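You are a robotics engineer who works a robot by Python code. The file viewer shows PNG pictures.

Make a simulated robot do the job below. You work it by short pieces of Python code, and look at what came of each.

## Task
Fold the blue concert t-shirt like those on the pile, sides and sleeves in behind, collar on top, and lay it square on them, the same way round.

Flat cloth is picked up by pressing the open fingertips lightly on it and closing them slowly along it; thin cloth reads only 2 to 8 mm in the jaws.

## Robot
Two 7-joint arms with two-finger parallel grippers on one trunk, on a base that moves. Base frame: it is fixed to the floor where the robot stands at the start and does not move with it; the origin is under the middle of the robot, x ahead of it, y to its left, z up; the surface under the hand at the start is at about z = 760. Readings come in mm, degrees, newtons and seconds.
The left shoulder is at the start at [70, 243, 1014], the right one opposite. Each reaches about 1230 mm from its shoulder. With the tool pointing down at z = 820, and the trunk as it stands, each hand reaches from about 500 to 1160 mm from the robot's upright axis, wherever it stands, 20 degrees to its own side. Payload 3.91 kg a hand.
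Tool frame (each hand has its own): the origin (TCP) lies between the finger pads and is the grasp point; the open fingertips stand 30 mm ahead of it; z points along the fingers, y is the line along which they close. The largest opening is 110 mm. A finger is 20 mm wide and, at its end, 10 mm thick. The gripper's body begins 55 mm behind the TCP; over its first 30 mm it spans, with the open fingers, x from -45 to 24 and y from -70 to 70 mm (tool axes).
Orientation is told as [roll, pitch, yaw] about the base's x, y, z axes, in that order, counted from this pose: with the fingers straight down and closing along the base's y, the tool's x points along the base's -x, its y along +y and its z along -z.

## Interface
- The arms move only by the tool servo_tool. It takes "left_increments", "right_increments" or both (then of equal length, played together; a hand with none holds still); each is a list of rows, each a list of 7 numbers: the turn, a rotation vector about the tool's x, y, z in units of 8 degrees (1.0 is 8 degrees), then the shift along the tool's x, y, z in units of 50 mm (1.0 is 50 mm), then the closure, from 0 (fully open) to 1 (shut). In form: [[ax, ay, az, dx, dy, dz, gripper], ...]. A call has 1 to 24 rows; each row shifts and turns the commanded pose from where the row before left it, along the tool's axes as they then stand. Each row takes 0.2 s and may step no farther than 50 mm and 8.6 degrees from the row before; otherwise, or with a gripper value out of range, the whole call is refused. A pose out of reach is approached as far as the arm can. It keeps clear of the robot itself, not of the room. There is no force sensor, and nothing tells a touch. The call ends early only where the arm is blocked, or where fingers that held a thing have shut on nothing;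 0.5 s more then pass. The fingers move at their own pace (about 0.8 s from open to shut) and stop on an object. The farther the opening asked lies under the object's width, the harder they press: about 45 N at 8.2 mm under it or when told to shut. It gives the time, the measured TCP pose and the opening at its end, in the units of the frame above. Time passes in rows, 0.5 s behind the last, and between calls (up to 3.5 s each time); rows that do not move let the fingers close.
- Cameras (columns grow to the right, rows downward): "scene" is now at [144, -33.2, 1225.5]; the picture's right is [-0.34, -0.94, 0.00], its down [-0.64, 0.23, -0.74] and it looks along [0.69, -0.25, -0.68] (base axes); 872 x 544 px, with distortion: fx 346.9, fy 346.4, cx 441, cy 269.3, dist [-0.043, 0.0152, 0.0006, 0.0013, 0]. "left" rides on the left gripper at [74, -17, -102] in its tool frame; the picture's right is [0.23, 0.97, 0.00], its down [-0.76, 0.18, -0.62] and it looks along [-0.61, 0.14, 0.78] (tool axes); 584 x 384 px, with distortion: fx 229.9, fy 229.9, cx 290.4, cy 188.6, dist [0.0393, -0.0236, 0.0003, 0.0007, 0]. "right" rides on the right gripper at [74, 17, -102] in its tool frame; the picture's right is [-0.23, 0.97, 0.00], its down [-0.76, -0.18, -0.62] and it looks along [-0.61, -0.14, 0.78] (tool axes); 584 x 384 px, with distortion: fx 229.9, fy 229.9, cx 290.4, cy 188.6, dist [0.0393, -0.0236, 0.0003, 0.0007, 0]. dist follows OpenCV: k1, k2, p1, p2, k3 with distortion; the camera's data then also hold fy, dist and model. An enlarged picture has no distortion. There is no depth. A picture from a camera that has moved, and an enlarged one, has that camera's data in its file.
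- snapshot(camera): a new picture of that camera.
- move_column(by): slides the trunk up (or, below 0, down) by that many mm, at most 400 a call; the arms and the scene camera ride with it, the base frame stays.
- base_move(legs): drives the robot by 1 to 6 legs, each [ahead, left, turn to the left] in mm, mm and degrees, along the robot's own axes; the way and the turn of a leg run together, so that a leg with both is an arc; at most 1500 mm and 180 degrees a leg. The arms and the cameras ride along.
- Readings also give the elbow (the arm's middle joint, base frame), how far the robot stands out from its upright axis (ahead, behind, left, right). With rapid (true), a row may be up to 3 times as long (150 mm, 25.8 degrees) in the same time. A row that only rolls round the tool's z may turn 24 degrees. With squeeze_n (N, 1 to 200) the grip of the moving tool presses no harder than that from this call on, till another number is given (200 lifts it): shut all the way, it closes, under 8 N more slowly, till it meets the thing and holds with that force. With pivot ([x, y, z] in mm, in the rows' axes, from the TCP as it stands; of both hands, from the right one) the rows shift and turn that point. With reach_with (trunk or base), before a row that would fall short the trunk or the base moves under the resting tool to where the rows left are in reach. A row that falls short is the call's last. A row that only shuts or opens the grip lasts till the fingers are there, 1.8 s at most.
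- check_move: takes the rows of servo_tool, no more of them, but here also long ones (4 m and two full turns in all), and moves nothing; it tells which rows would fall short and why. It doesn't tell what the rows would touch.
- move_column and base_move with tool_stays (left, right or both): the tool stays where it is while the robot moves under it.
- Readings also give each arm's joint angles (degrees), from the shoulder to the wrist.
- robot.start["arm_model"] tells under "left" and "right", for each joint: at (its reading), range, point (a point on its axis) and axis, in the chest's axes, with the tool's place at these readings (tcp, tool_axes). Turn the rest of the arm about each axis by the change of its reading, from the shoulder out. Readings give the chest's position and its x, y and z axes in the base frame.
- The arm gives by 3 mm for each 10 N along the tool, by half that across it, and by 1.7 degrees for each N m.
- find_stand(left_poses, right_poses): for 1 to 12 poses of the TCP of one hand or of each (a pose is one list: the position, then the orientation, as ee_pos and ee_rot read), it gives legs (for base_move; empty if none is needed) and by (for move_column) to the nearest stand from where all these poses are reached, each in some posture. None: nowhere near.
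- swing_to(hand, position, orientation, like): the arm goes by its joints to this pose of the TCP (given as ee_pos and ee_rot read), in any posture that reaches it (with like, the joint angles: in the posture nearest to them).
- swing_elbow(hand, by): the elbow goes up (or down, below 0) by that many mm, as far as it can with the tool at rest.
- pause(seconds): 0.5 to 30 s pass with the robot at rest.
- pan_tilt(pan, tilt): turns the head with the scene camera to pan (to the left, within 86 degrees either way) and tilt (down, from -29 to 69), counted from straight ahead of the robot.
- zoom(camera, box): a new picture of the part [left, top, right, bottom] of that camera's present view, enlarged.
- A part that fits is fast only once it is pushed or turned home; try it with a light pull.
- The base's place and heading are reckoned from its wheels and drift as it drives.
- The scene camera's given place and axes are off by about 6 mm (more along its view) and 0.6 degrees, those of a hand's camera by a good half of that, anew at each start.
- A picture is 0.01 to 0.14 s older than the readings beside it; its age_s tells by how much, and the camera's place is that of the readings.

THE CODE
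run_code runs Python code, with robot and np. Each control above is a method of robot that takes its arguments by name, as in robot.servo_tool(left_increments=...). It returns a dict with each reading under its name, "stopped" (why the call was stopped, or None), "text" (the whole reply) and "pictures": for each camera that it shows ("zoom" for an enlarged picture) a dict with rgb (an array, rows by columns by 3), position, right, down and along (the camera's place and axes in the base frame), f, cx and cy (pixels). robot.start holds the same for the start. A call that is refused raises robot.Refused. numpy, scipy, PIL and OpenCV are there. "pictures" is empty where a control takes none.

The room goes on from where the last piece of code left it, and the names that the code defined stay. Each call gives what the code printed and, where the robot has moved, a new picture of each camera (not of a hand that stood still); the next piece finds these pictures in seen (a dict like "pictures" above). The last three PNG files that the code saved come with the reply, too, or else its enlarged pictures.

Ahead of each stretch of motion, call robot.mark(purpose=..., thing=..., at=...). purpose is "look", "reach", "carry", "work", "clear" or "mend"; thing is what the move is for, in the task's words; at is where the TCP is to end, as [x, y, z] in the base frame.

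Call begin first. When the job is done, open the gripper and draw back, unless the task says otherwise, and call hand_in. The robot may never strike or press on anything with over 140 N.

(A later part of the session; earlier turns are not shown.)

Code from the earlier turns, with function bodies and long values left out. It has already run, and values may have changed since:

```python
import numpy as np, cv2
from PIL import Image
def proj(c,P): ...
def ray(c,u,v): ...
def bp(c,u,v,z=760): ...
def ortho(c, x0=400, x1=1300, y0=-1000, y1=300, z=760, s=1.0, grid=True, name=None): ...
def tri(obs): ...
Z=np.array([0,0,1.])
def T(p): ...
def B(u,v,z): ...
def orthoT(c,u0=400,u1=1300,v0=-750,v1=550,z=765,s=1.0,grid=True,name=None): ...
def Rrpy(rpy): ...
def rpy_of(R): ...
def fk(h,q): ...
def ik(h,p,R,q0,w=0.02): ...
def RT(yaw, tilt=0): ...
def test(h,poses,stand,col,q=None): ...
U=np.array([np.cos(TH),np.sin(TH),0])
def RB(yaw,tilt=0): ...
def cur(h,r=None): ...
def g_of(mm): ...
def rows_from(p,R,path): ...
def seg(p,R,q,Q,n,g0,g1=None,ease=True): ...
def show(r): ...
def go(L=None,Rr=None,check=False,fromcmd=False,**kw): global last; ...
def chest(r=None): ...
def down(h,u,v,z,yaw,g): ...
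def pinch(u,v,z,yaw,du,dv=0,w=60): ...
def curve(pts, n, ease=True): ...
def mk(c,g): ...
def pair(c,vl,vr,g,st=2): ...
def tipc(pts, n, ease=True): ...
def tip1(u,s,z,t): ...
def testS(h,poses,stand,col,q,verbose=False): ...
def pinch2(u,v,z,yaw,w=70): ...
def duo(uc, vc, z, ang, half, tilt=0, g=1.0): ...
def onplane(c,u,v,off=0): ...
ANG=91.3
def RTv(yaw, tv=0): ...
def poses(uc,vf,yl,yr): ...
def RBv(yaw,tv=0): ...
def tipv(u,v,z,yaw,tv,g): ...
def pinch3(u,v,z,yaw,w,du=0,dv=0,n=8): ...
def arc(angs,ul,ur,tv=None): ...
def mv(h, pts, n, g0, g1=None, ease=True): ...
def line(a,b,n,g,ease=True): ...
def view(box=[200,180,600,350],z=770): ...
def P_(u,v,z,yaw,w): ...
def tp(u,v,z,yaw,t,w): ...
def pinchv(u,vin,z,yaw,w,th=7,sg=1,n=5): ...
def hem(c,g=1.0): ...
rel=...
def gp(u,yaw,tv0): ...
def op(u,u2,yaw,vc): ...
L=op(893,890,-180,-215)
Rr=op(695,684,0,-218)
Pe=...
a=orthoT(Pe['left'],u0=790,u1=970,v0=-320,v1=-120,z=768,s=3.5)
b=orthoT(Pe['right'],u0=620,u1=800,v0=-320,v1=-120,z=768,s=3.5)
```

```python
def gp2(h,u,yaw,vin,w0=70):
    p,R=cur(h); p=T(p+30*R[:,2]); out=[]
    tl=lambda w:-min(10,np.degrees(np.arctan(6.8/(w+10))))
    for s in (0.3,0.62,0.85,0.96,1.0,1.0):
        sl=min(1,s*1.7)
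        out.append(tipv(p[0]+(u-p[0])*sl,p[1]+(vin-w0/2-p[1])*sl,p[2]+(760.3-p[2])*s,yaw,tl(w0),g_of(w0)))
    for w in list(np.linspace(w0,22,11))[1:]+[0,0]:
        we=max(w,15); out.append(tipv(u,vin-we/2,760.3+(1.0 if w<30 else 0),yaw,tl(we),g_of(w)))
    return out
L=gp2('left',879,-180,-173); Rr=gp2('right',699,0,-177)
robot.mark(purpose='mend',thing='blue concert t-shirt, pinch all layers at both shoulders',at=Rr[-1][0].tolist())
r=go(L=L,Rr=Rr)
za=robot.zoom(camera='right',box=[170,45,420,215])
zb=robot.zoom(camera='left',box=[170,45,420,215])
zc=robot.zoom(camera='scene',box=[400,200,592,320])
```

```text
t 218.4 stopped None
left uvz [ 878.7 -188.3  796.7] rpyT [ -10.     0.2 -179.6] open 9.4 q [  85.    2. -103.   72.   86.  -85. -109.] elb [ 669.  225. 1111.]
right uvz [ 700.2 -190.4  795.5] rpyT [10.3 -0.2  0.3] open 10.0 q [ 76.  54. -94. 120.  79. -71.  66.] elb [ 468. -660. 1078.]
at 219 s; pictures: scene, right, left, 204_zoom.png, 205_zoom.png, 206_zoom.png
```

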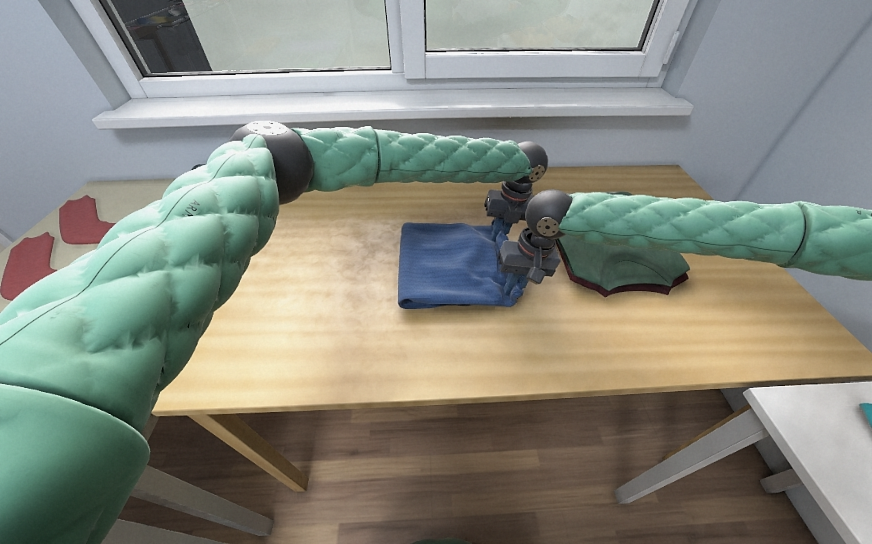

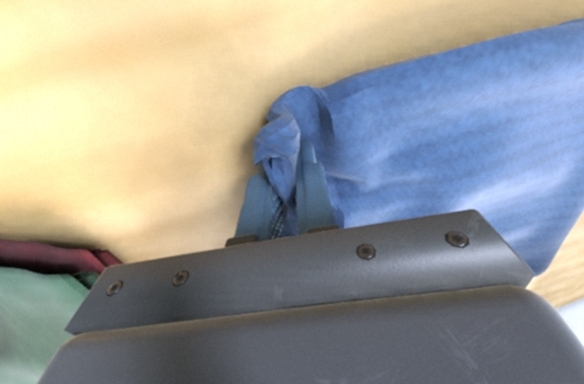

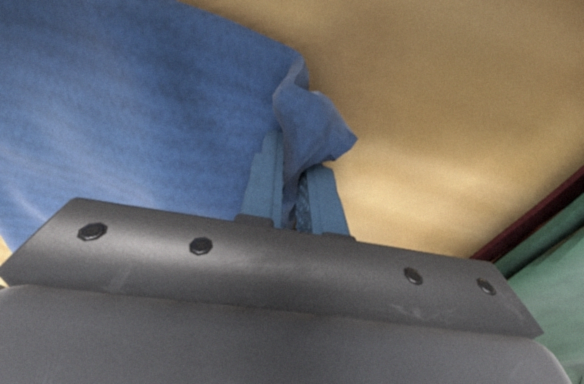

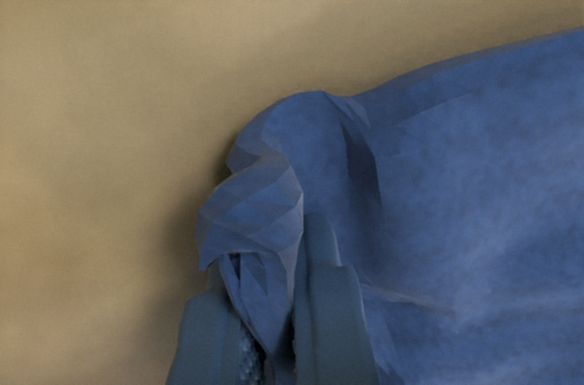

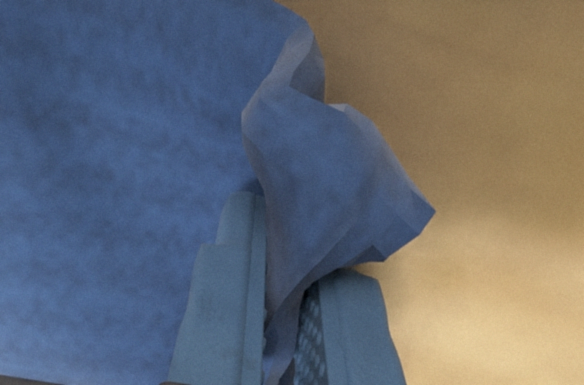

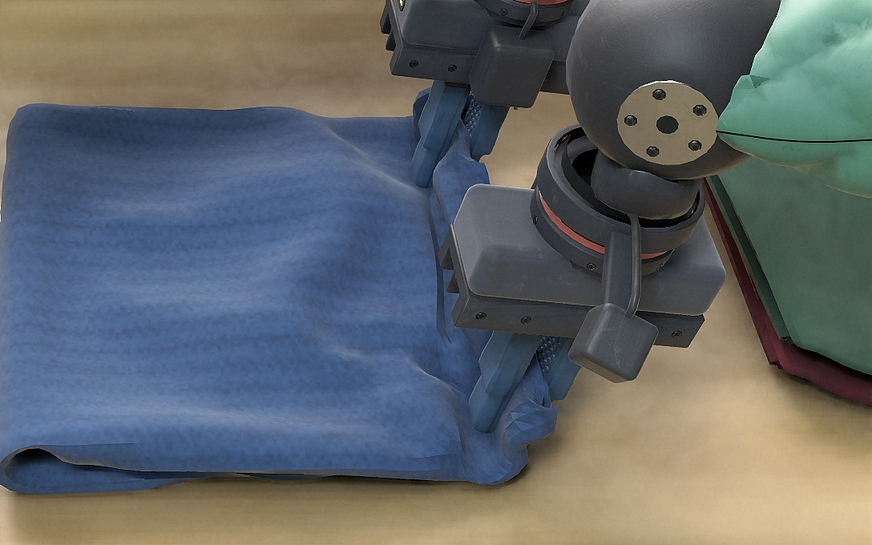

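```python
def two(c,g=1.0,hu=89.5):
    return [tipv(u+hu,v+1.5,z,-180,t,g) for u,v,z,_,t in c],[tipv(u-hu,v-1.5,z,0,t,g) for u,v,z,_,t in c]
c1=curve([(789.4,-184,766.5,0,-10),(789.4,-178,800,0,-7),(789.4,-152,865,0,-2)],7)
L,Rr=two(c1)
robot.mark(purpose='carry',thing='blue concert t-shirt, lift it by the shoulders',at=Rr[-1][0].tolist())
r=go(L=L,Rr=Rr)
zc=robot.zoom(camera='scene',box=[380,180,604,320])
za=robot.zoom(camera='right',box=[150,25,440,215])
zb=robot.zoom(camera='left',box=[150,25,440,215])
```

```text
t 220.3 stopped None
left uvz [ 879.5 -149.6  889. ] rpyT [ -1.8  -0.4 180. ] open 9.0 q [  89.   10.  -97.   81.   89.  -84. -110.] elb [ 668.  301. 1150.]
right uvz [ 699.5 -153.6  891.2] rpyT [ 2.   0.3 -0.2] open 9.4 q [ 84.  49. -92. 122.  83. -85.  74.] elb [ 514. -626. 1122.]
at 222 s; pictures: scene, right, left, 209_zoom.png, 210_zoom.png, 211_zoom.png
```

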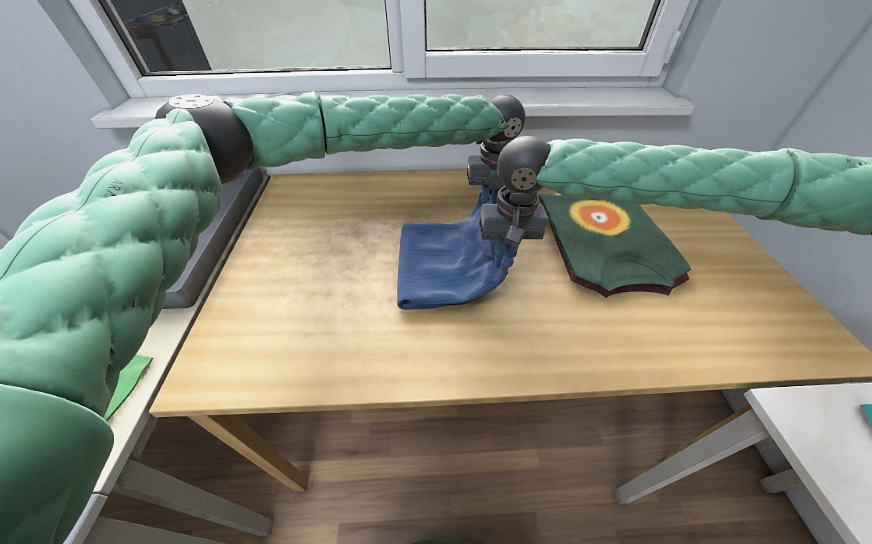

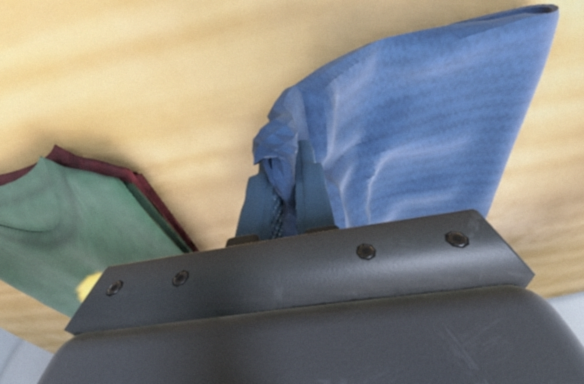

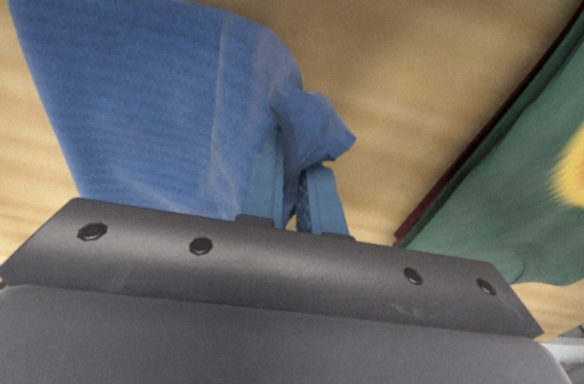

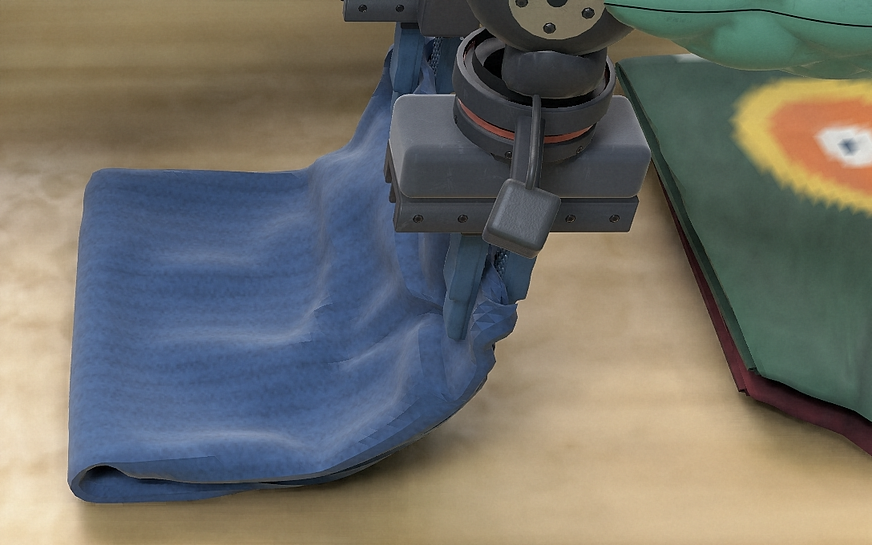

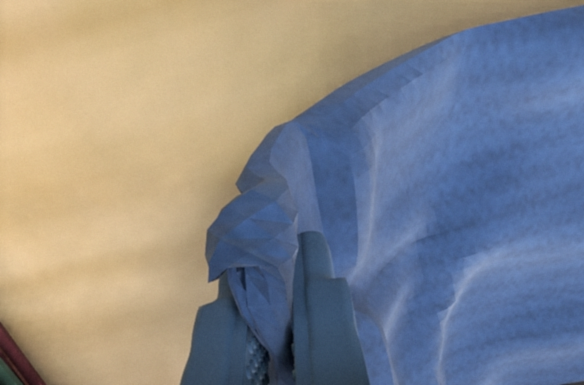

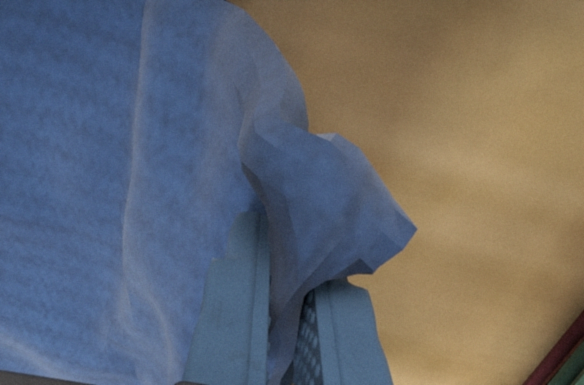

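```python
c2=curve([(789.4,-151.5,862,0,-2),(789.4,-75,962,0,0),(789.4,0,1035,0,0),(789.4,25,1088,0,0)],12)
L,Rr=two(c2)
HALF2=90
L2=[];R2=[];n=16
for i in range(1,n+1):
    t=i/n; s=0.3*t+0.7*(3*t*t-2*t**3)
    l,rr=duo(789.4+(800-789.4)*s,25+40*s,1118,1+89*s,HALF2); L2.append(l); R2.append(rr)
ck=robot.check_move(left_increments=rows_from(*cur('left'),L[1::2]+L2),right_increments=rows_from(*cur('right'),Rr[1::2]+R2))['text']; print(ck)
if 'every row' in ck:
    robot.mark(purpose='carry',thing='blue concert t-shirt, to the pile',at=B(865,-385,1118).tolist())
    r=go(L=L,Rr=Rr)
    zc=robot.zoom(camera='scene',box=[300,60,560,330]); Image.fromarray(zc['pictures']['zoom']['rgb']).save('t0.png')
    if r['stopped'] is None:
        r=go(L=L2,Rr=R2)
        r=robot.base_move(legs=[[102,-198,-10]]); last=r; show(r); print(T([*r['robot x, y, heading'][:2],0]),r['robot x, y, heading'])
```

```text
every row is in reach
t 230.5 stopped None
left uvz [ 877.9   27.2 1117.8] rpyT [-1.000e-01  3.000e-01  1.797e+02] open 9.0 q [ 102.   27.  -90.   92.  100.  -95. -116.] elb [ 616.  459. 1264.]
right uvz [ 700.3   24.9 1117.1] rpyT [0.  0.1 0.1] open 9.4 q [ 99.  28. -83. 113. 101. -97.  86.] elb [ 619. -466. 1245.]
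t 235.1 stopped None
left uvz [ 800.   155.9 1117.7] rpyT [ -0.2  -0.3 -90.1] open 8.7 q [107.  43. -95. 107. 104. -92. -27.] elb [ 531.  585. 1282.]
right uvz [ 798.8  -25.8 1118.5] rpyT [-0.4  0.3 89.8] open 9.2 q [  95.   30.  -80.  103.   96. -102.  -16.] elb [ 615. -485. 1211.]
t 238.0 stopped None
left uvz [ 901.5 -187.  1118.4] rpyT [  -0.2   -0.3 -100.3] open 8.7 q [107.  43. -95. 107. 104. -92. -27.] elb [ 714.  283. 1283.]
right uvz [ 867.7 -365.8 1118.2] rpyT [-0.2  0.3 79.6] open 9.2 q [  95.   30.  -80.  103.   96. -102.  -16.] elb [ 604. -785. 1211.]
[ 145.58395099 -209.40237156    0.        ] [45.2, -251.0, -34.8]
at 238 s; pictures: scene, right, left, t0.png
```

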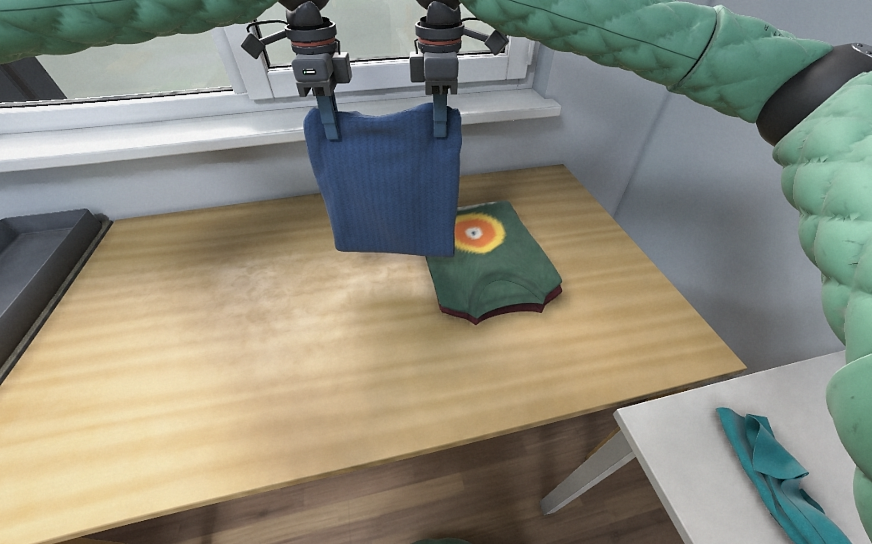

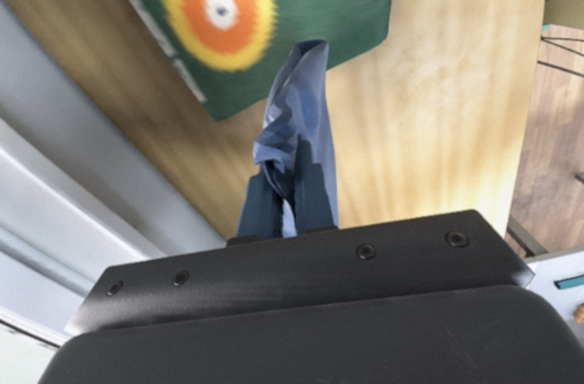

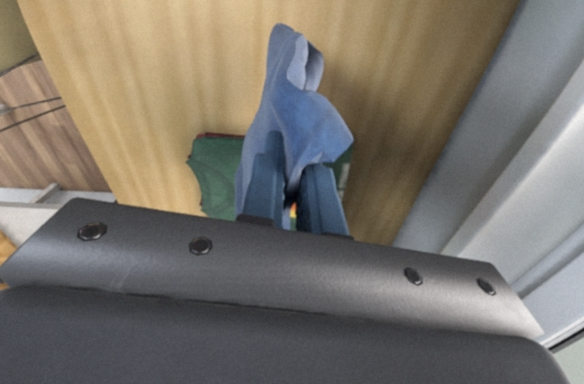

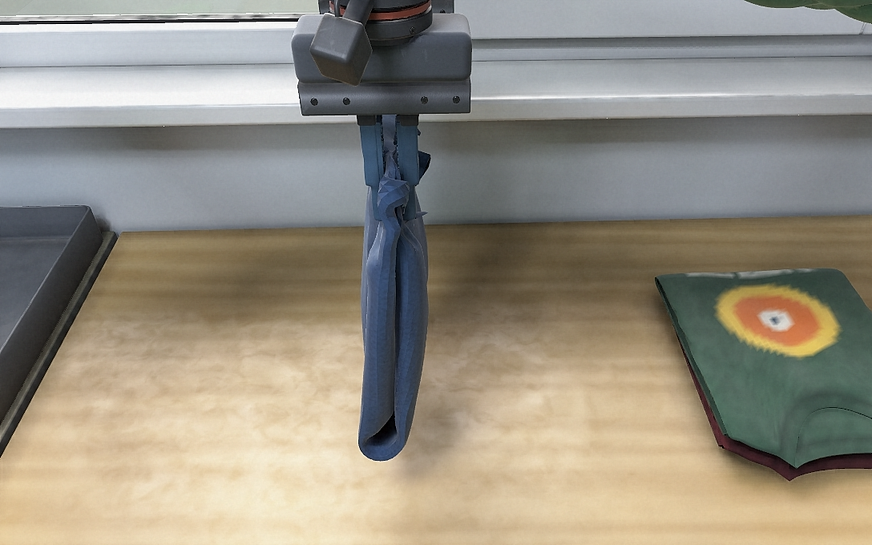

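```python
Pf=dict(seen)
zb=robot.zoom(camera='scene',box=[400,180,600,340])
ims=[orthoT(c,u0=600,u1=1100,v0=-700,v1=-260,z=791,s=1.5) for c in (zb['pictures']['zoom'],Pf['right'],Pf['left'])]
Image.fromarray(np.hstack(ims)).save('t1.png')
zc=robot.zoom(camera='scene',box=[270,80,510,280]); Image.fromarray(zc['pictures']['zoom']['rgb']).save('t3.png')
s5=Pf['scene']
pl,pr=cur('left')[0],cur('right')[0]; nrm=np.cross(pl-pr,Z); nrm/=np.linalg.norm(nrm)
if nrm@U>0: nrm=-nrm
for px in [(304,122),(461,115),(335,250),(453,256),(322,190),(458,190),(333,139),(440,137)]:
    p=onplane(s5,*px,10); print(px,T(p).round(0),'along',round((p-(pl+pr)/2)@(pl-pr)/np.linalg.norm(pl-pr)))
print('plogo',T(tri([(s5,474,233),(Pf['right'],222,12)])[0]).round(0))
```

```text
(304, 122) [ 899. -146. 1124.] along 131
(461, 115) [ 851. -403. 1130.] along -131
(335, 250) [ 901. -135.  831.] along 142
(453, 256) [ 851. -398.  801.] along -126
(322, 190) [ 899. -144.  990.] along 133
(458, 190) [ 850. -403.  982.] along -131
(333, 139) [ 891. -186. 1093.] along 90
(440, 137) [ 857. -369. 1092.] along -96
plogo [ 935. -471.  789.]
at 239 s; pictures: t1.png, t3.png
```

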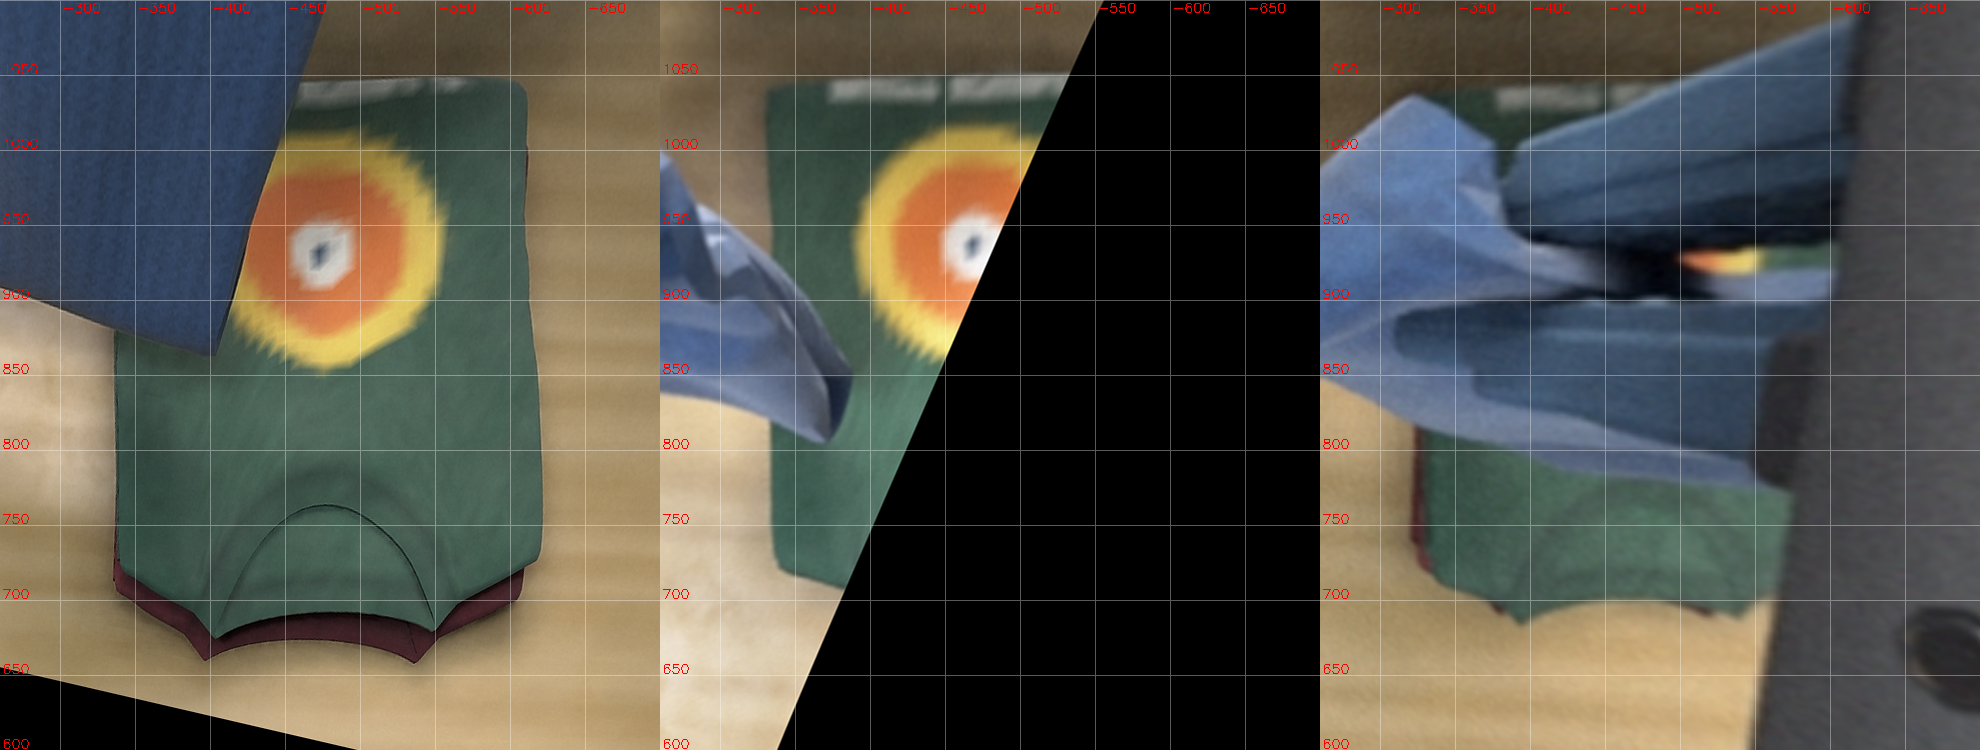

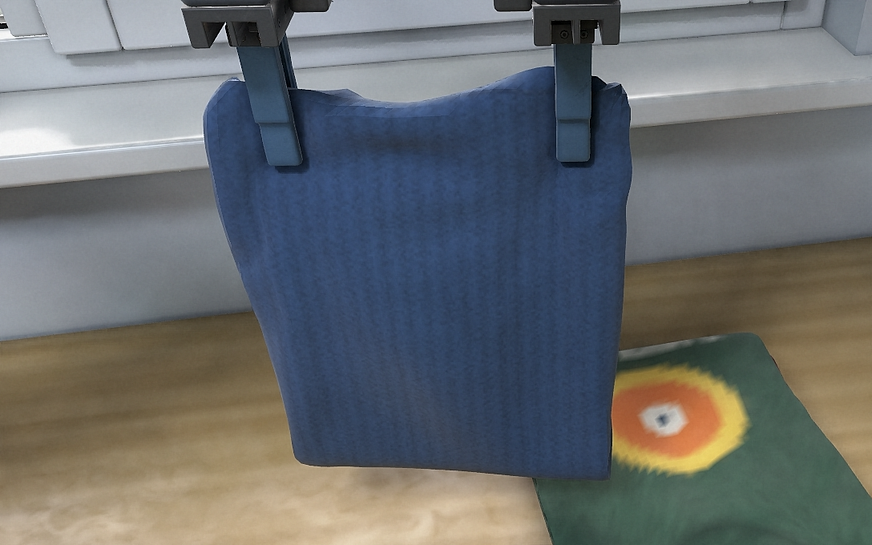

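```python
pl,pr=T(cur('left')[0]),T(cur('right')[0]); c0=(pl+pr)/2; a0=np.degrees(np.arctan2(pl[1]-pr[1],pl[0]-pr[0]))
L=[];Rr=[];n=12
for i in range(1,n+1):
    t=i/n; s=0.15*t+0.85*(3*t*t-2*t**3)
    l,rr=duo(c0[0]+(1050-c0[0])*s,c0[1]+(-476-c0[1])*s,c0[2]+(1100-c0[2])*s**3,a0+(ANG-a0)*s,90.5); L.append(l); Rr.append(rr)
lay=tipc([(1050,-476,1070,0,0),(1047,-476,1052,0,0),(1030,-476,1041,0,0),(1000,-476.5,1020,0,-2),(900,-478,920,0,-14),(800,-479,820,0,-27)],20)
LL=[];RL=[]
for u,v,z,_,t in lay:
    l,rr=duo(u,v,z,ANG,90.5,t); LL.append(l); RL.append(rr)
ck=robot.check_move(left_increments=rows_from(*cur('left'),L+LL[1::2]),right_increments=rows_from(*cur('right'),Rr+RL[1::2]))['text']; print(ck)
if 'every row' in ck:
    robot.mark(purpose='carry',thing='blue concert t-shirt, over the pile',at=Rr[-1][0].tolist())
    r=go(L=L,Rr=Rr)
    Pg=dict(left=robot.snapshot(camera='left')['pictures']['left'],right=robot.snapshot(camera='right')['pictures']['right'])
    ims=[orthoT(c,u0=650,u1=1150,v0=-700,v1=-260,z=792,s=1.5) for c in (Pg['left'],Pg['right'])]
    Image.fromarray(np.hstack(ims)).save('t1.png')
    zc=robot.zoom(camera='scene',box=[380,70,620,340]); Image.fromarray(zc['pictures']['zoom']['rgb']).save('t3.png')
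```

```text
every row is in reach
t 242.6 stopped None
left uvz [1047.9 -386.8 1099.9] rpyT [  0.2   0.3 -88.7] open 8.7 q [103.  17. -96.  72. 102. -92. -24.] elb [ 786.   52. 1279.]
right uvz [1052.3 -566.9 1099.8] rpyT [-0.2  0.  91.3] open 9.2 q [  94.   31.  -81.   73.   89. -101.  -60.] elb [ 601. -789. 1201.]
at 245 s; pictures: scene, right, left, t1.png, t3.png
```

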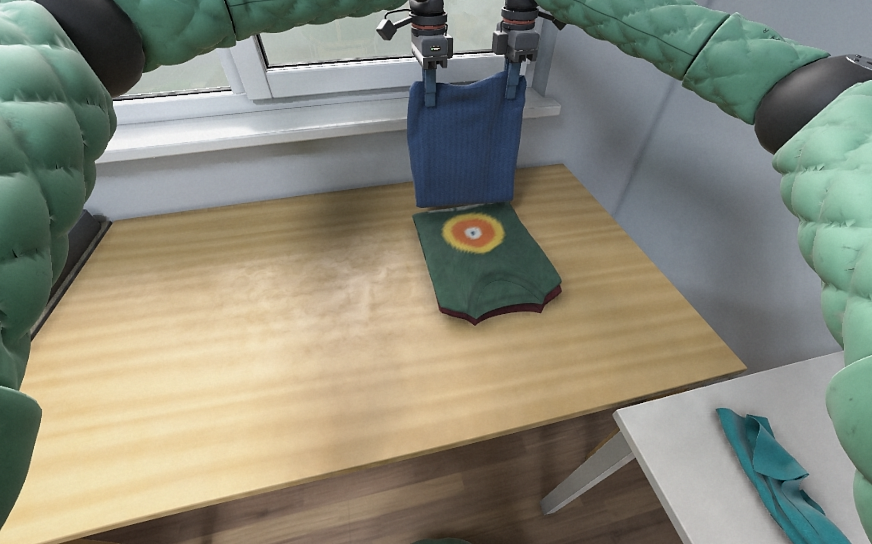

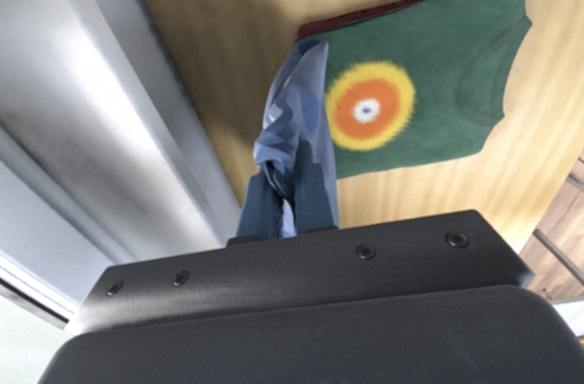

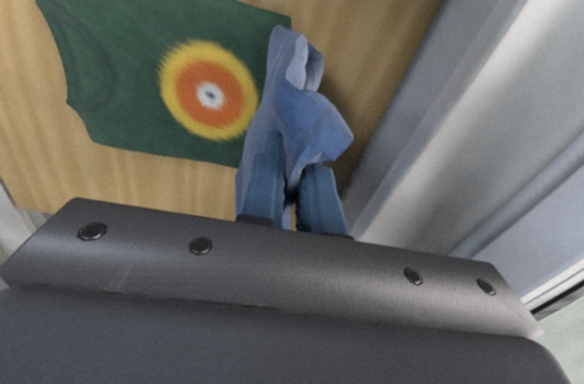

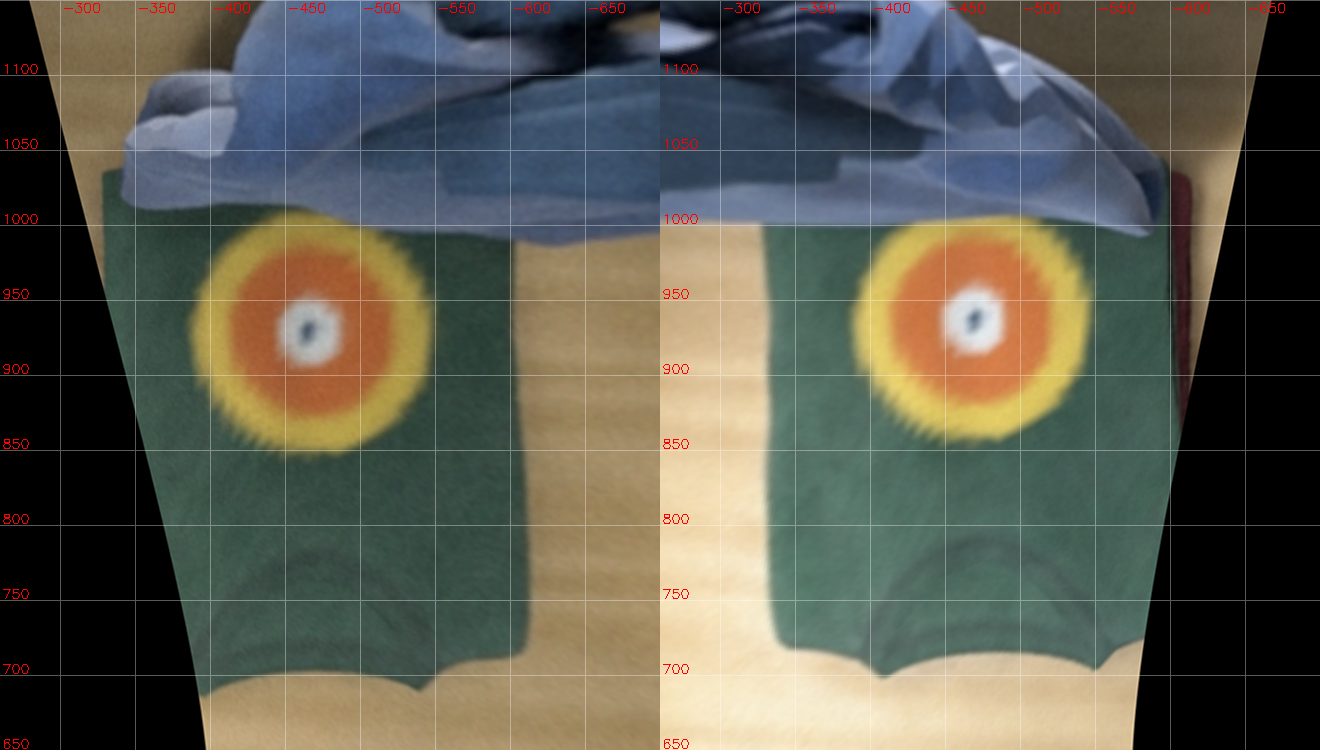

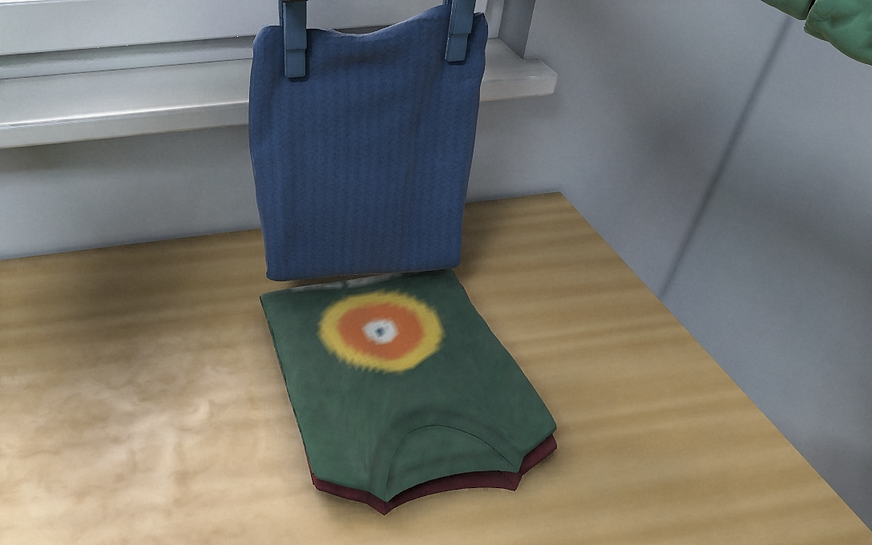

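```python
lay=tipc([(1050,-476.7,1070,0,0),(1057,-475.5,1054,0,0),(1044,-475,1043,0,0),(1004,-475,1025,0,-2),(900,-475,924,0,-13),(795,-475,820,0,-25)],22)
LL=[];RL=[]
for u,v,z,_,t in lay:
    l,rr=duo(u,v,z,ANG,90.5,t); LL.append(l); RL.append(rr)
robot.mark(purpose='carry',thing='blue concert t-shirt, lay it on the pile',at=RL[-1][0].tolist())
r=go(L=LL,Rr=RL)
def viewp(z=815):
    zb=robot.zoom(camera='scene',box=[380,170,620,350])
    orthoT(zb['pictures']['zoom'],u0=600,u1=1100,v0=-700,v1=-260,z=z,s=1.6,name='t1.png')
    Image.fromarray(zb['pictures']['zoom']['rgb']).save('t2.png')
viewp()
```

```text
t 251.0 stopped None
left uvz [ 779.5 -386.2  847.7] rpyT [ 24.9  -0.6 -88.9] open 8.5 q [  96.   20. -112.  117.   61.  -79.   25.] elb [ 794.   77. 1199.]
right uvz [ 783.7 -564.9  848.2] rpyT [-24.7   0.4  91.1] open 9.2 q [ 73.  59. -87. 125.  55. -72. -31.] elb [ 386. -951. 1076.]
at 252 s; pictures: scene, right, left, t1.png, t2.png
```

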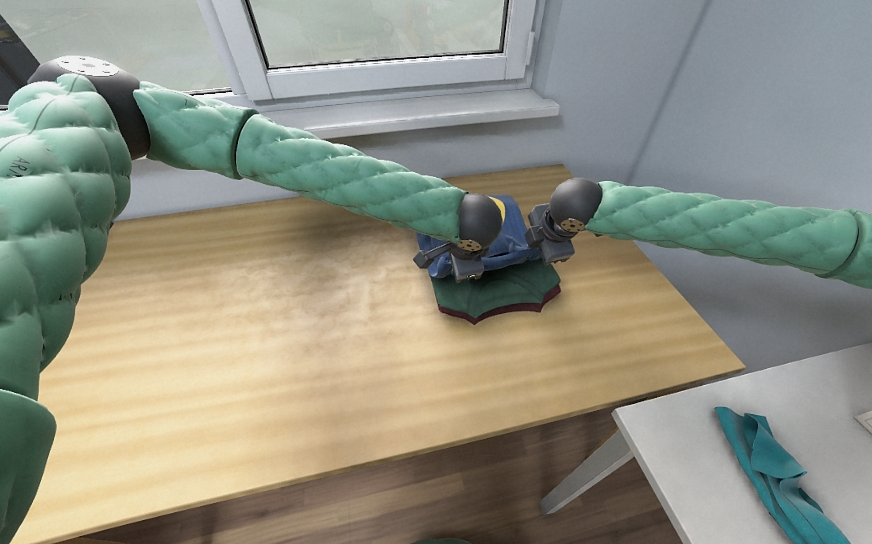

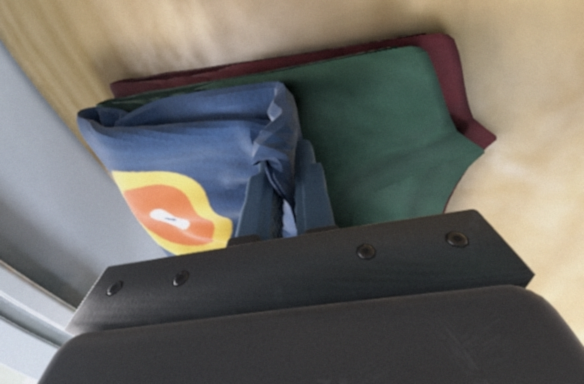

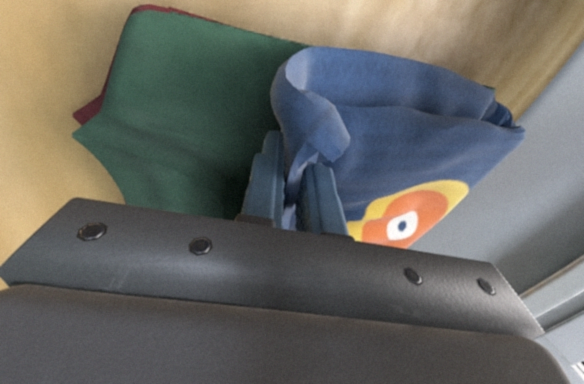

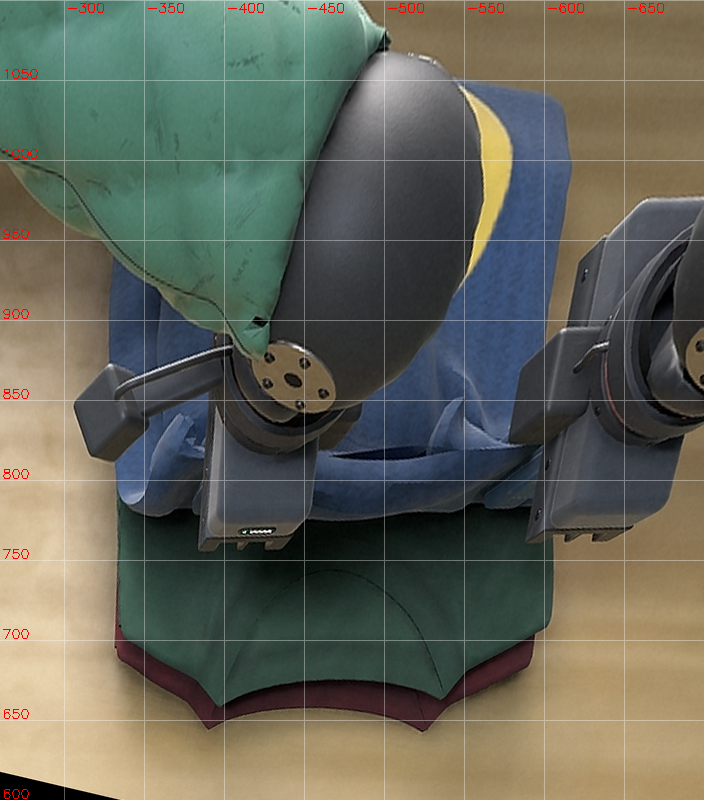

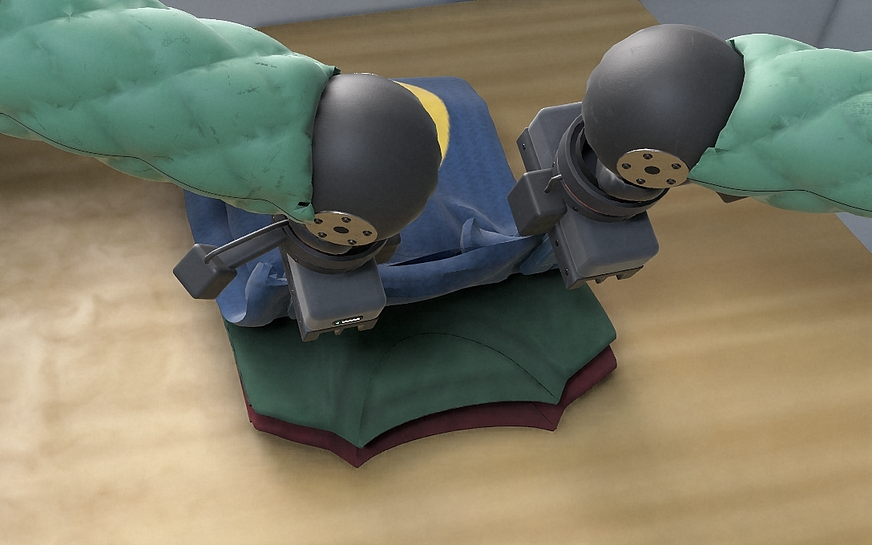

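```python
def pr2(u,z,t,w,v=-475):
    return duo(u+30*np.sin(np.radians(t)),v,z+30*np.cos(np.radians(t)),ANG,90.5,t,g_of(w))
seq=[pr2(793,821,-23,22),pr2(791,822,-20,34),pr2(789,823,-17,46),pr2(786,823,-14,58),pr2(783,823,-11,68),pr2(781,823,-9,74)]
robot.mark(purpose='clear',thing='blue concert t-shirt, let go on the pile',at=seq[-1][1][0].tolist())
r=go(L=[s[0] for s in seq],Rr=[s[1] for s in seq])
viewp()
```

```text
t 255.0 stopped None
left uvz [ 775.1 -383.7  851.2] rpyT [  9.1  -0.2 -88.4] open 73.8 q [  94.   22. -108.  114.   77.  -76.   15.] elb [ 793.   97. 1188.]
right uvz [ 778.4 -565.5  852.1] rpyT [-9.4  0.  91.6] open 74.0 q [ 77.  56. -88. 120.  71. -80. -37.] elb [ 413. -940. 1089.]
at 255 s; pictures: scene, right, left, t1.png, t2.png
```

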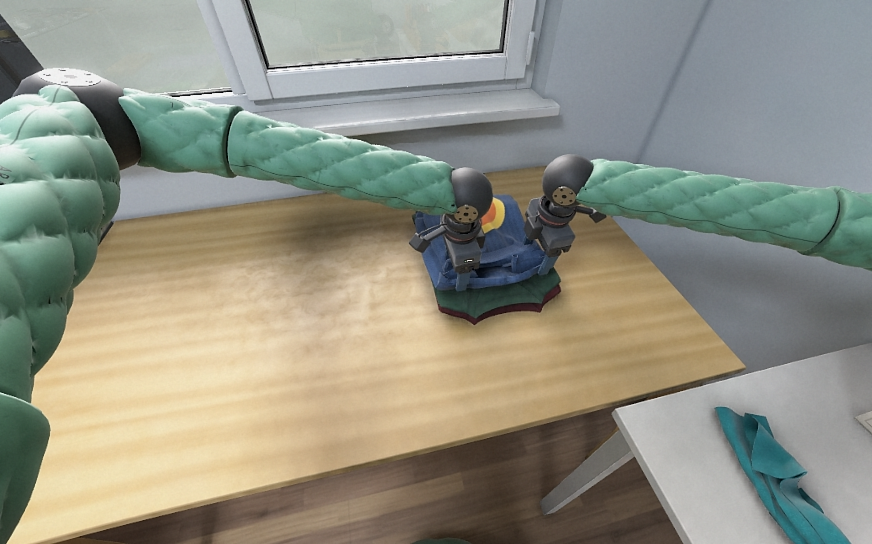

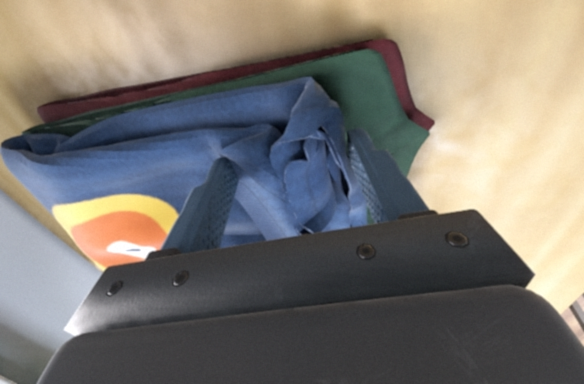

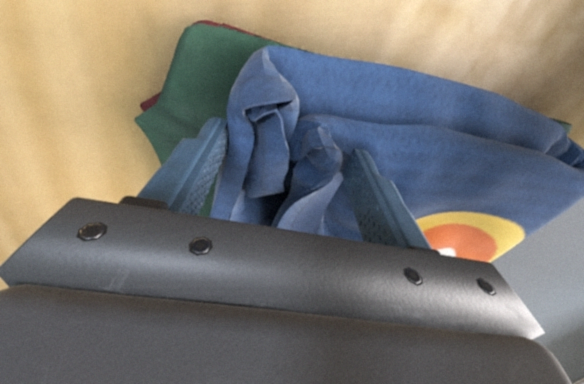

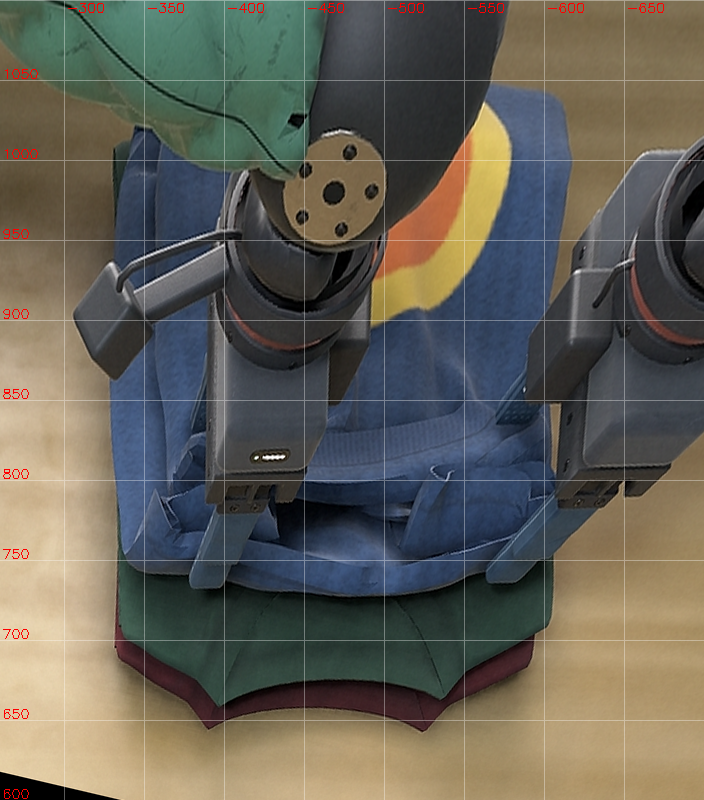

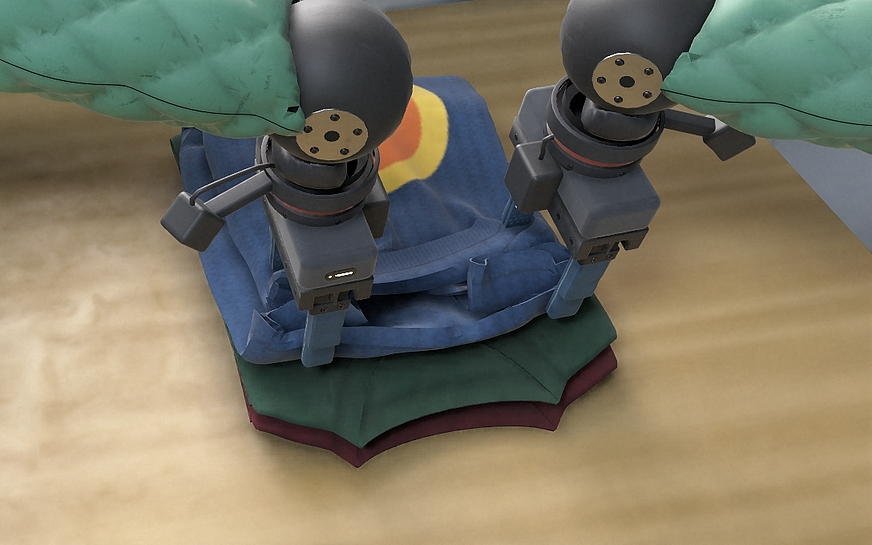

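```python
seq=[pr2(776,822,-4,74),pr2(768,822,0,74),pr2(757,822,0,74),pr2(745,822,0,74),pr2(732,821.5,0,74),pr2(719,821,0,74),pr2(706,820.5,0,74),pr2(693,820,0,74),pr2(680,820,0,74),pr2(667,820,0,74),pr2(655,821,0,74),pr2(645,826,0,74),pr2(638,842,0,76),pr2(636,866,0,80)]
ck=robot.check_move(left_increments=rows_from(*cur('left'),[s[0] for s in seq]),right_increments=rows_from(*cur('right'),[s[1] for s in seq]))['text']; print(ck)
if 'every row' in ck:
    robot.mark(purpose='work',thing='blue concert t-shirt, stroke the collar flat',at=seq[-1][1][0].tolist())
    r=go(L=[s[0] for s in seq],Rr=[s[1] for s in seq])
    viewp()
```

```text
every row is in reach
t 258.4 stopped None
left uvz [ 633.4 -384.1  895.6] rpyT [  0.   -0.1 -88.9] open 80.2 q [  94.   20. -104.  125.   86.  -78.   26.] elb [ 794.   79. 1198.]
right uvz [ 638.  -565.2  896.2] rpyT [ 0.3  0.2 91.2] open 80.0 q [ 78.  65. -87. 134.  80. -88. -32.] elb [ 346. -971. 1116.]
at 258 s; pictures: scene, right, left, t1.png, t2.png
```

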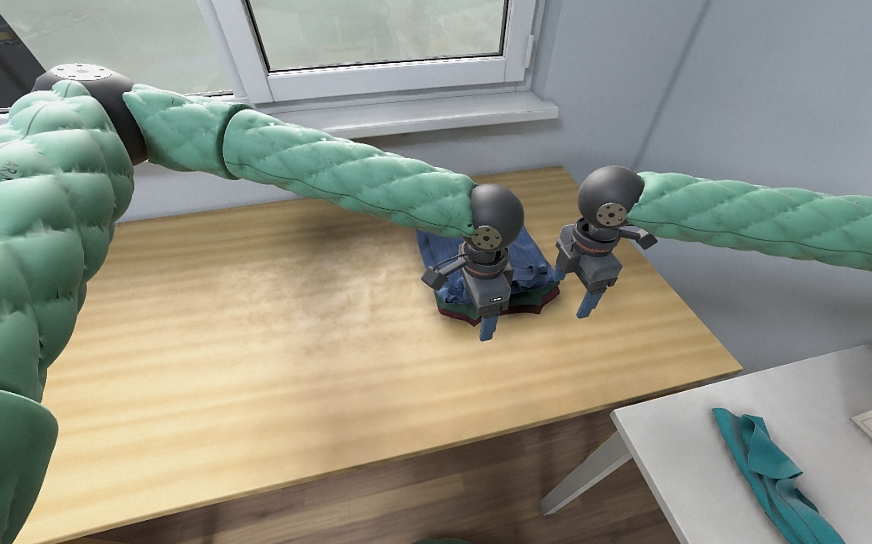

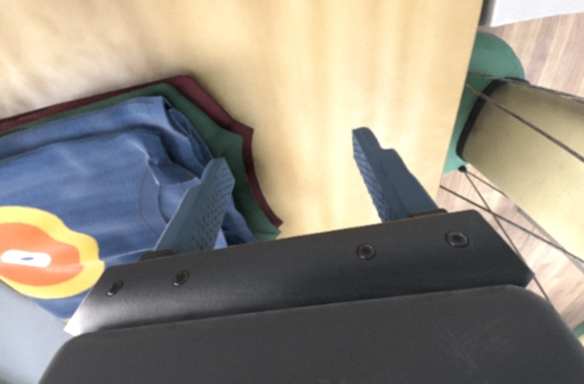

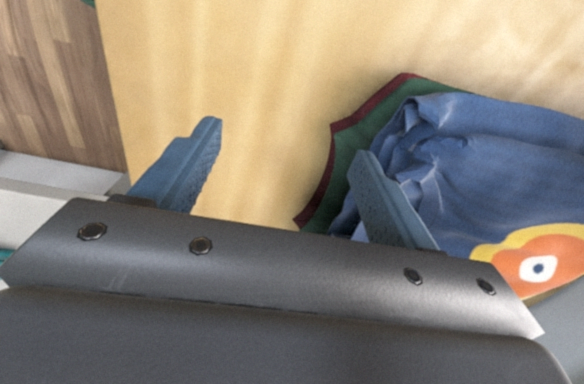

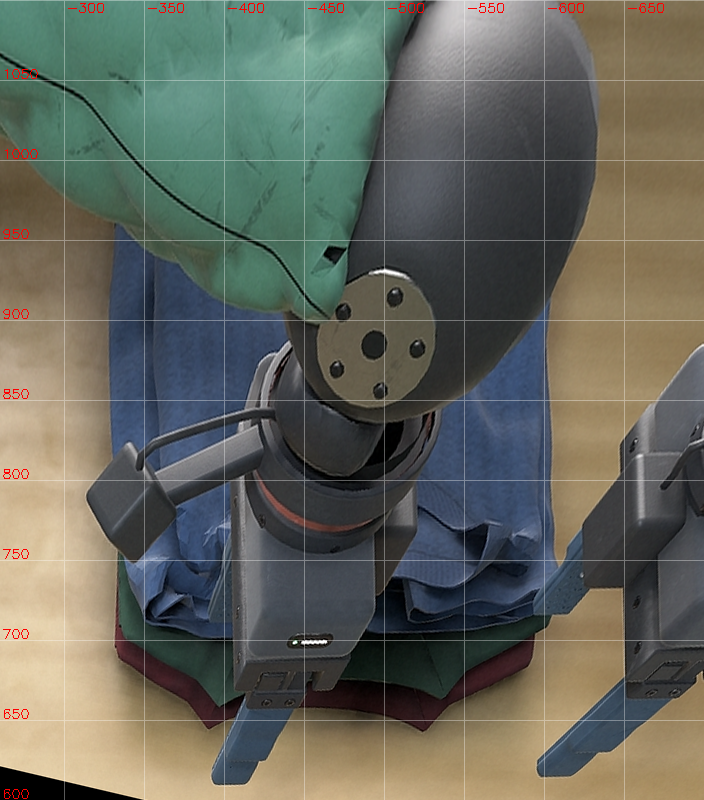

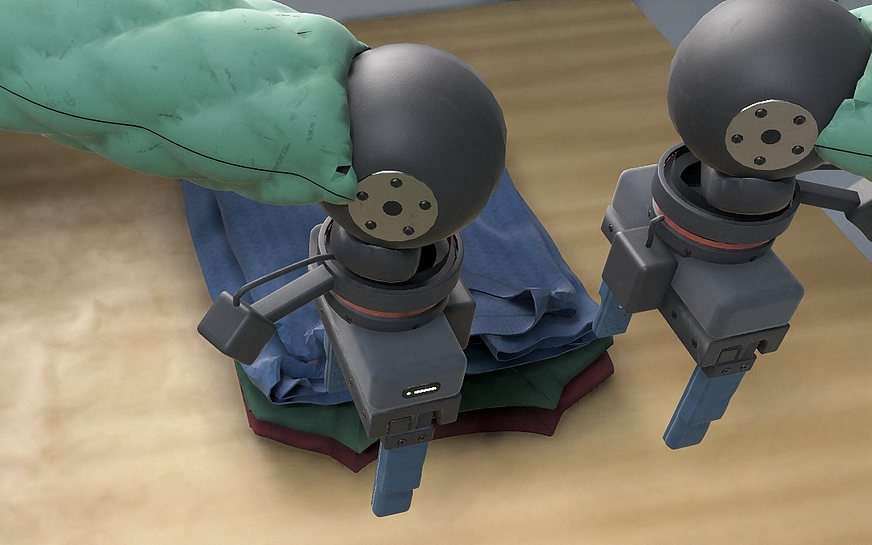

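```python
L=mv('left',[(680,-330,940,-89,0),(770,-270,960,-90,0)],7,g_of(80),g_of(60))
Rr=mv('right',[(690,-610,935,91,0),(780,-660,950,90,0)],7,g_of(80),g_of(60))
robot.mark(purpose='clear',thing='blue concert t-shirt',at=Rr[-1][0].tolist())
r=go(L=L,Rr=Rr)
viewp()
zc=robot.zoom(camera='scene',box=[425,245,575,330]); Image.fromarray(zc['pictures']['zoom']['rgb']).save('t3.png')
```

```text
t 260.4 stopped None
left uvz [ 770.2 -269.7  960.4] rpyT [ -0.2  -0.2 -90. ] open 61.0 q [  99.   37. -101.  121.   92.  -81.    3.] elb [ 752.  230. 1230.]
right uvz [ 779.8 -660.6  950.7] rpyT [ 0.1  0.2 89.7] open 60.9 q [ 83.  62. -84. 114.  86. -92. -48.] elb [ 375. -962. 1137.]
at 260 s; pictures: scene, right, left, t1.png, t2.png, t3.png
```

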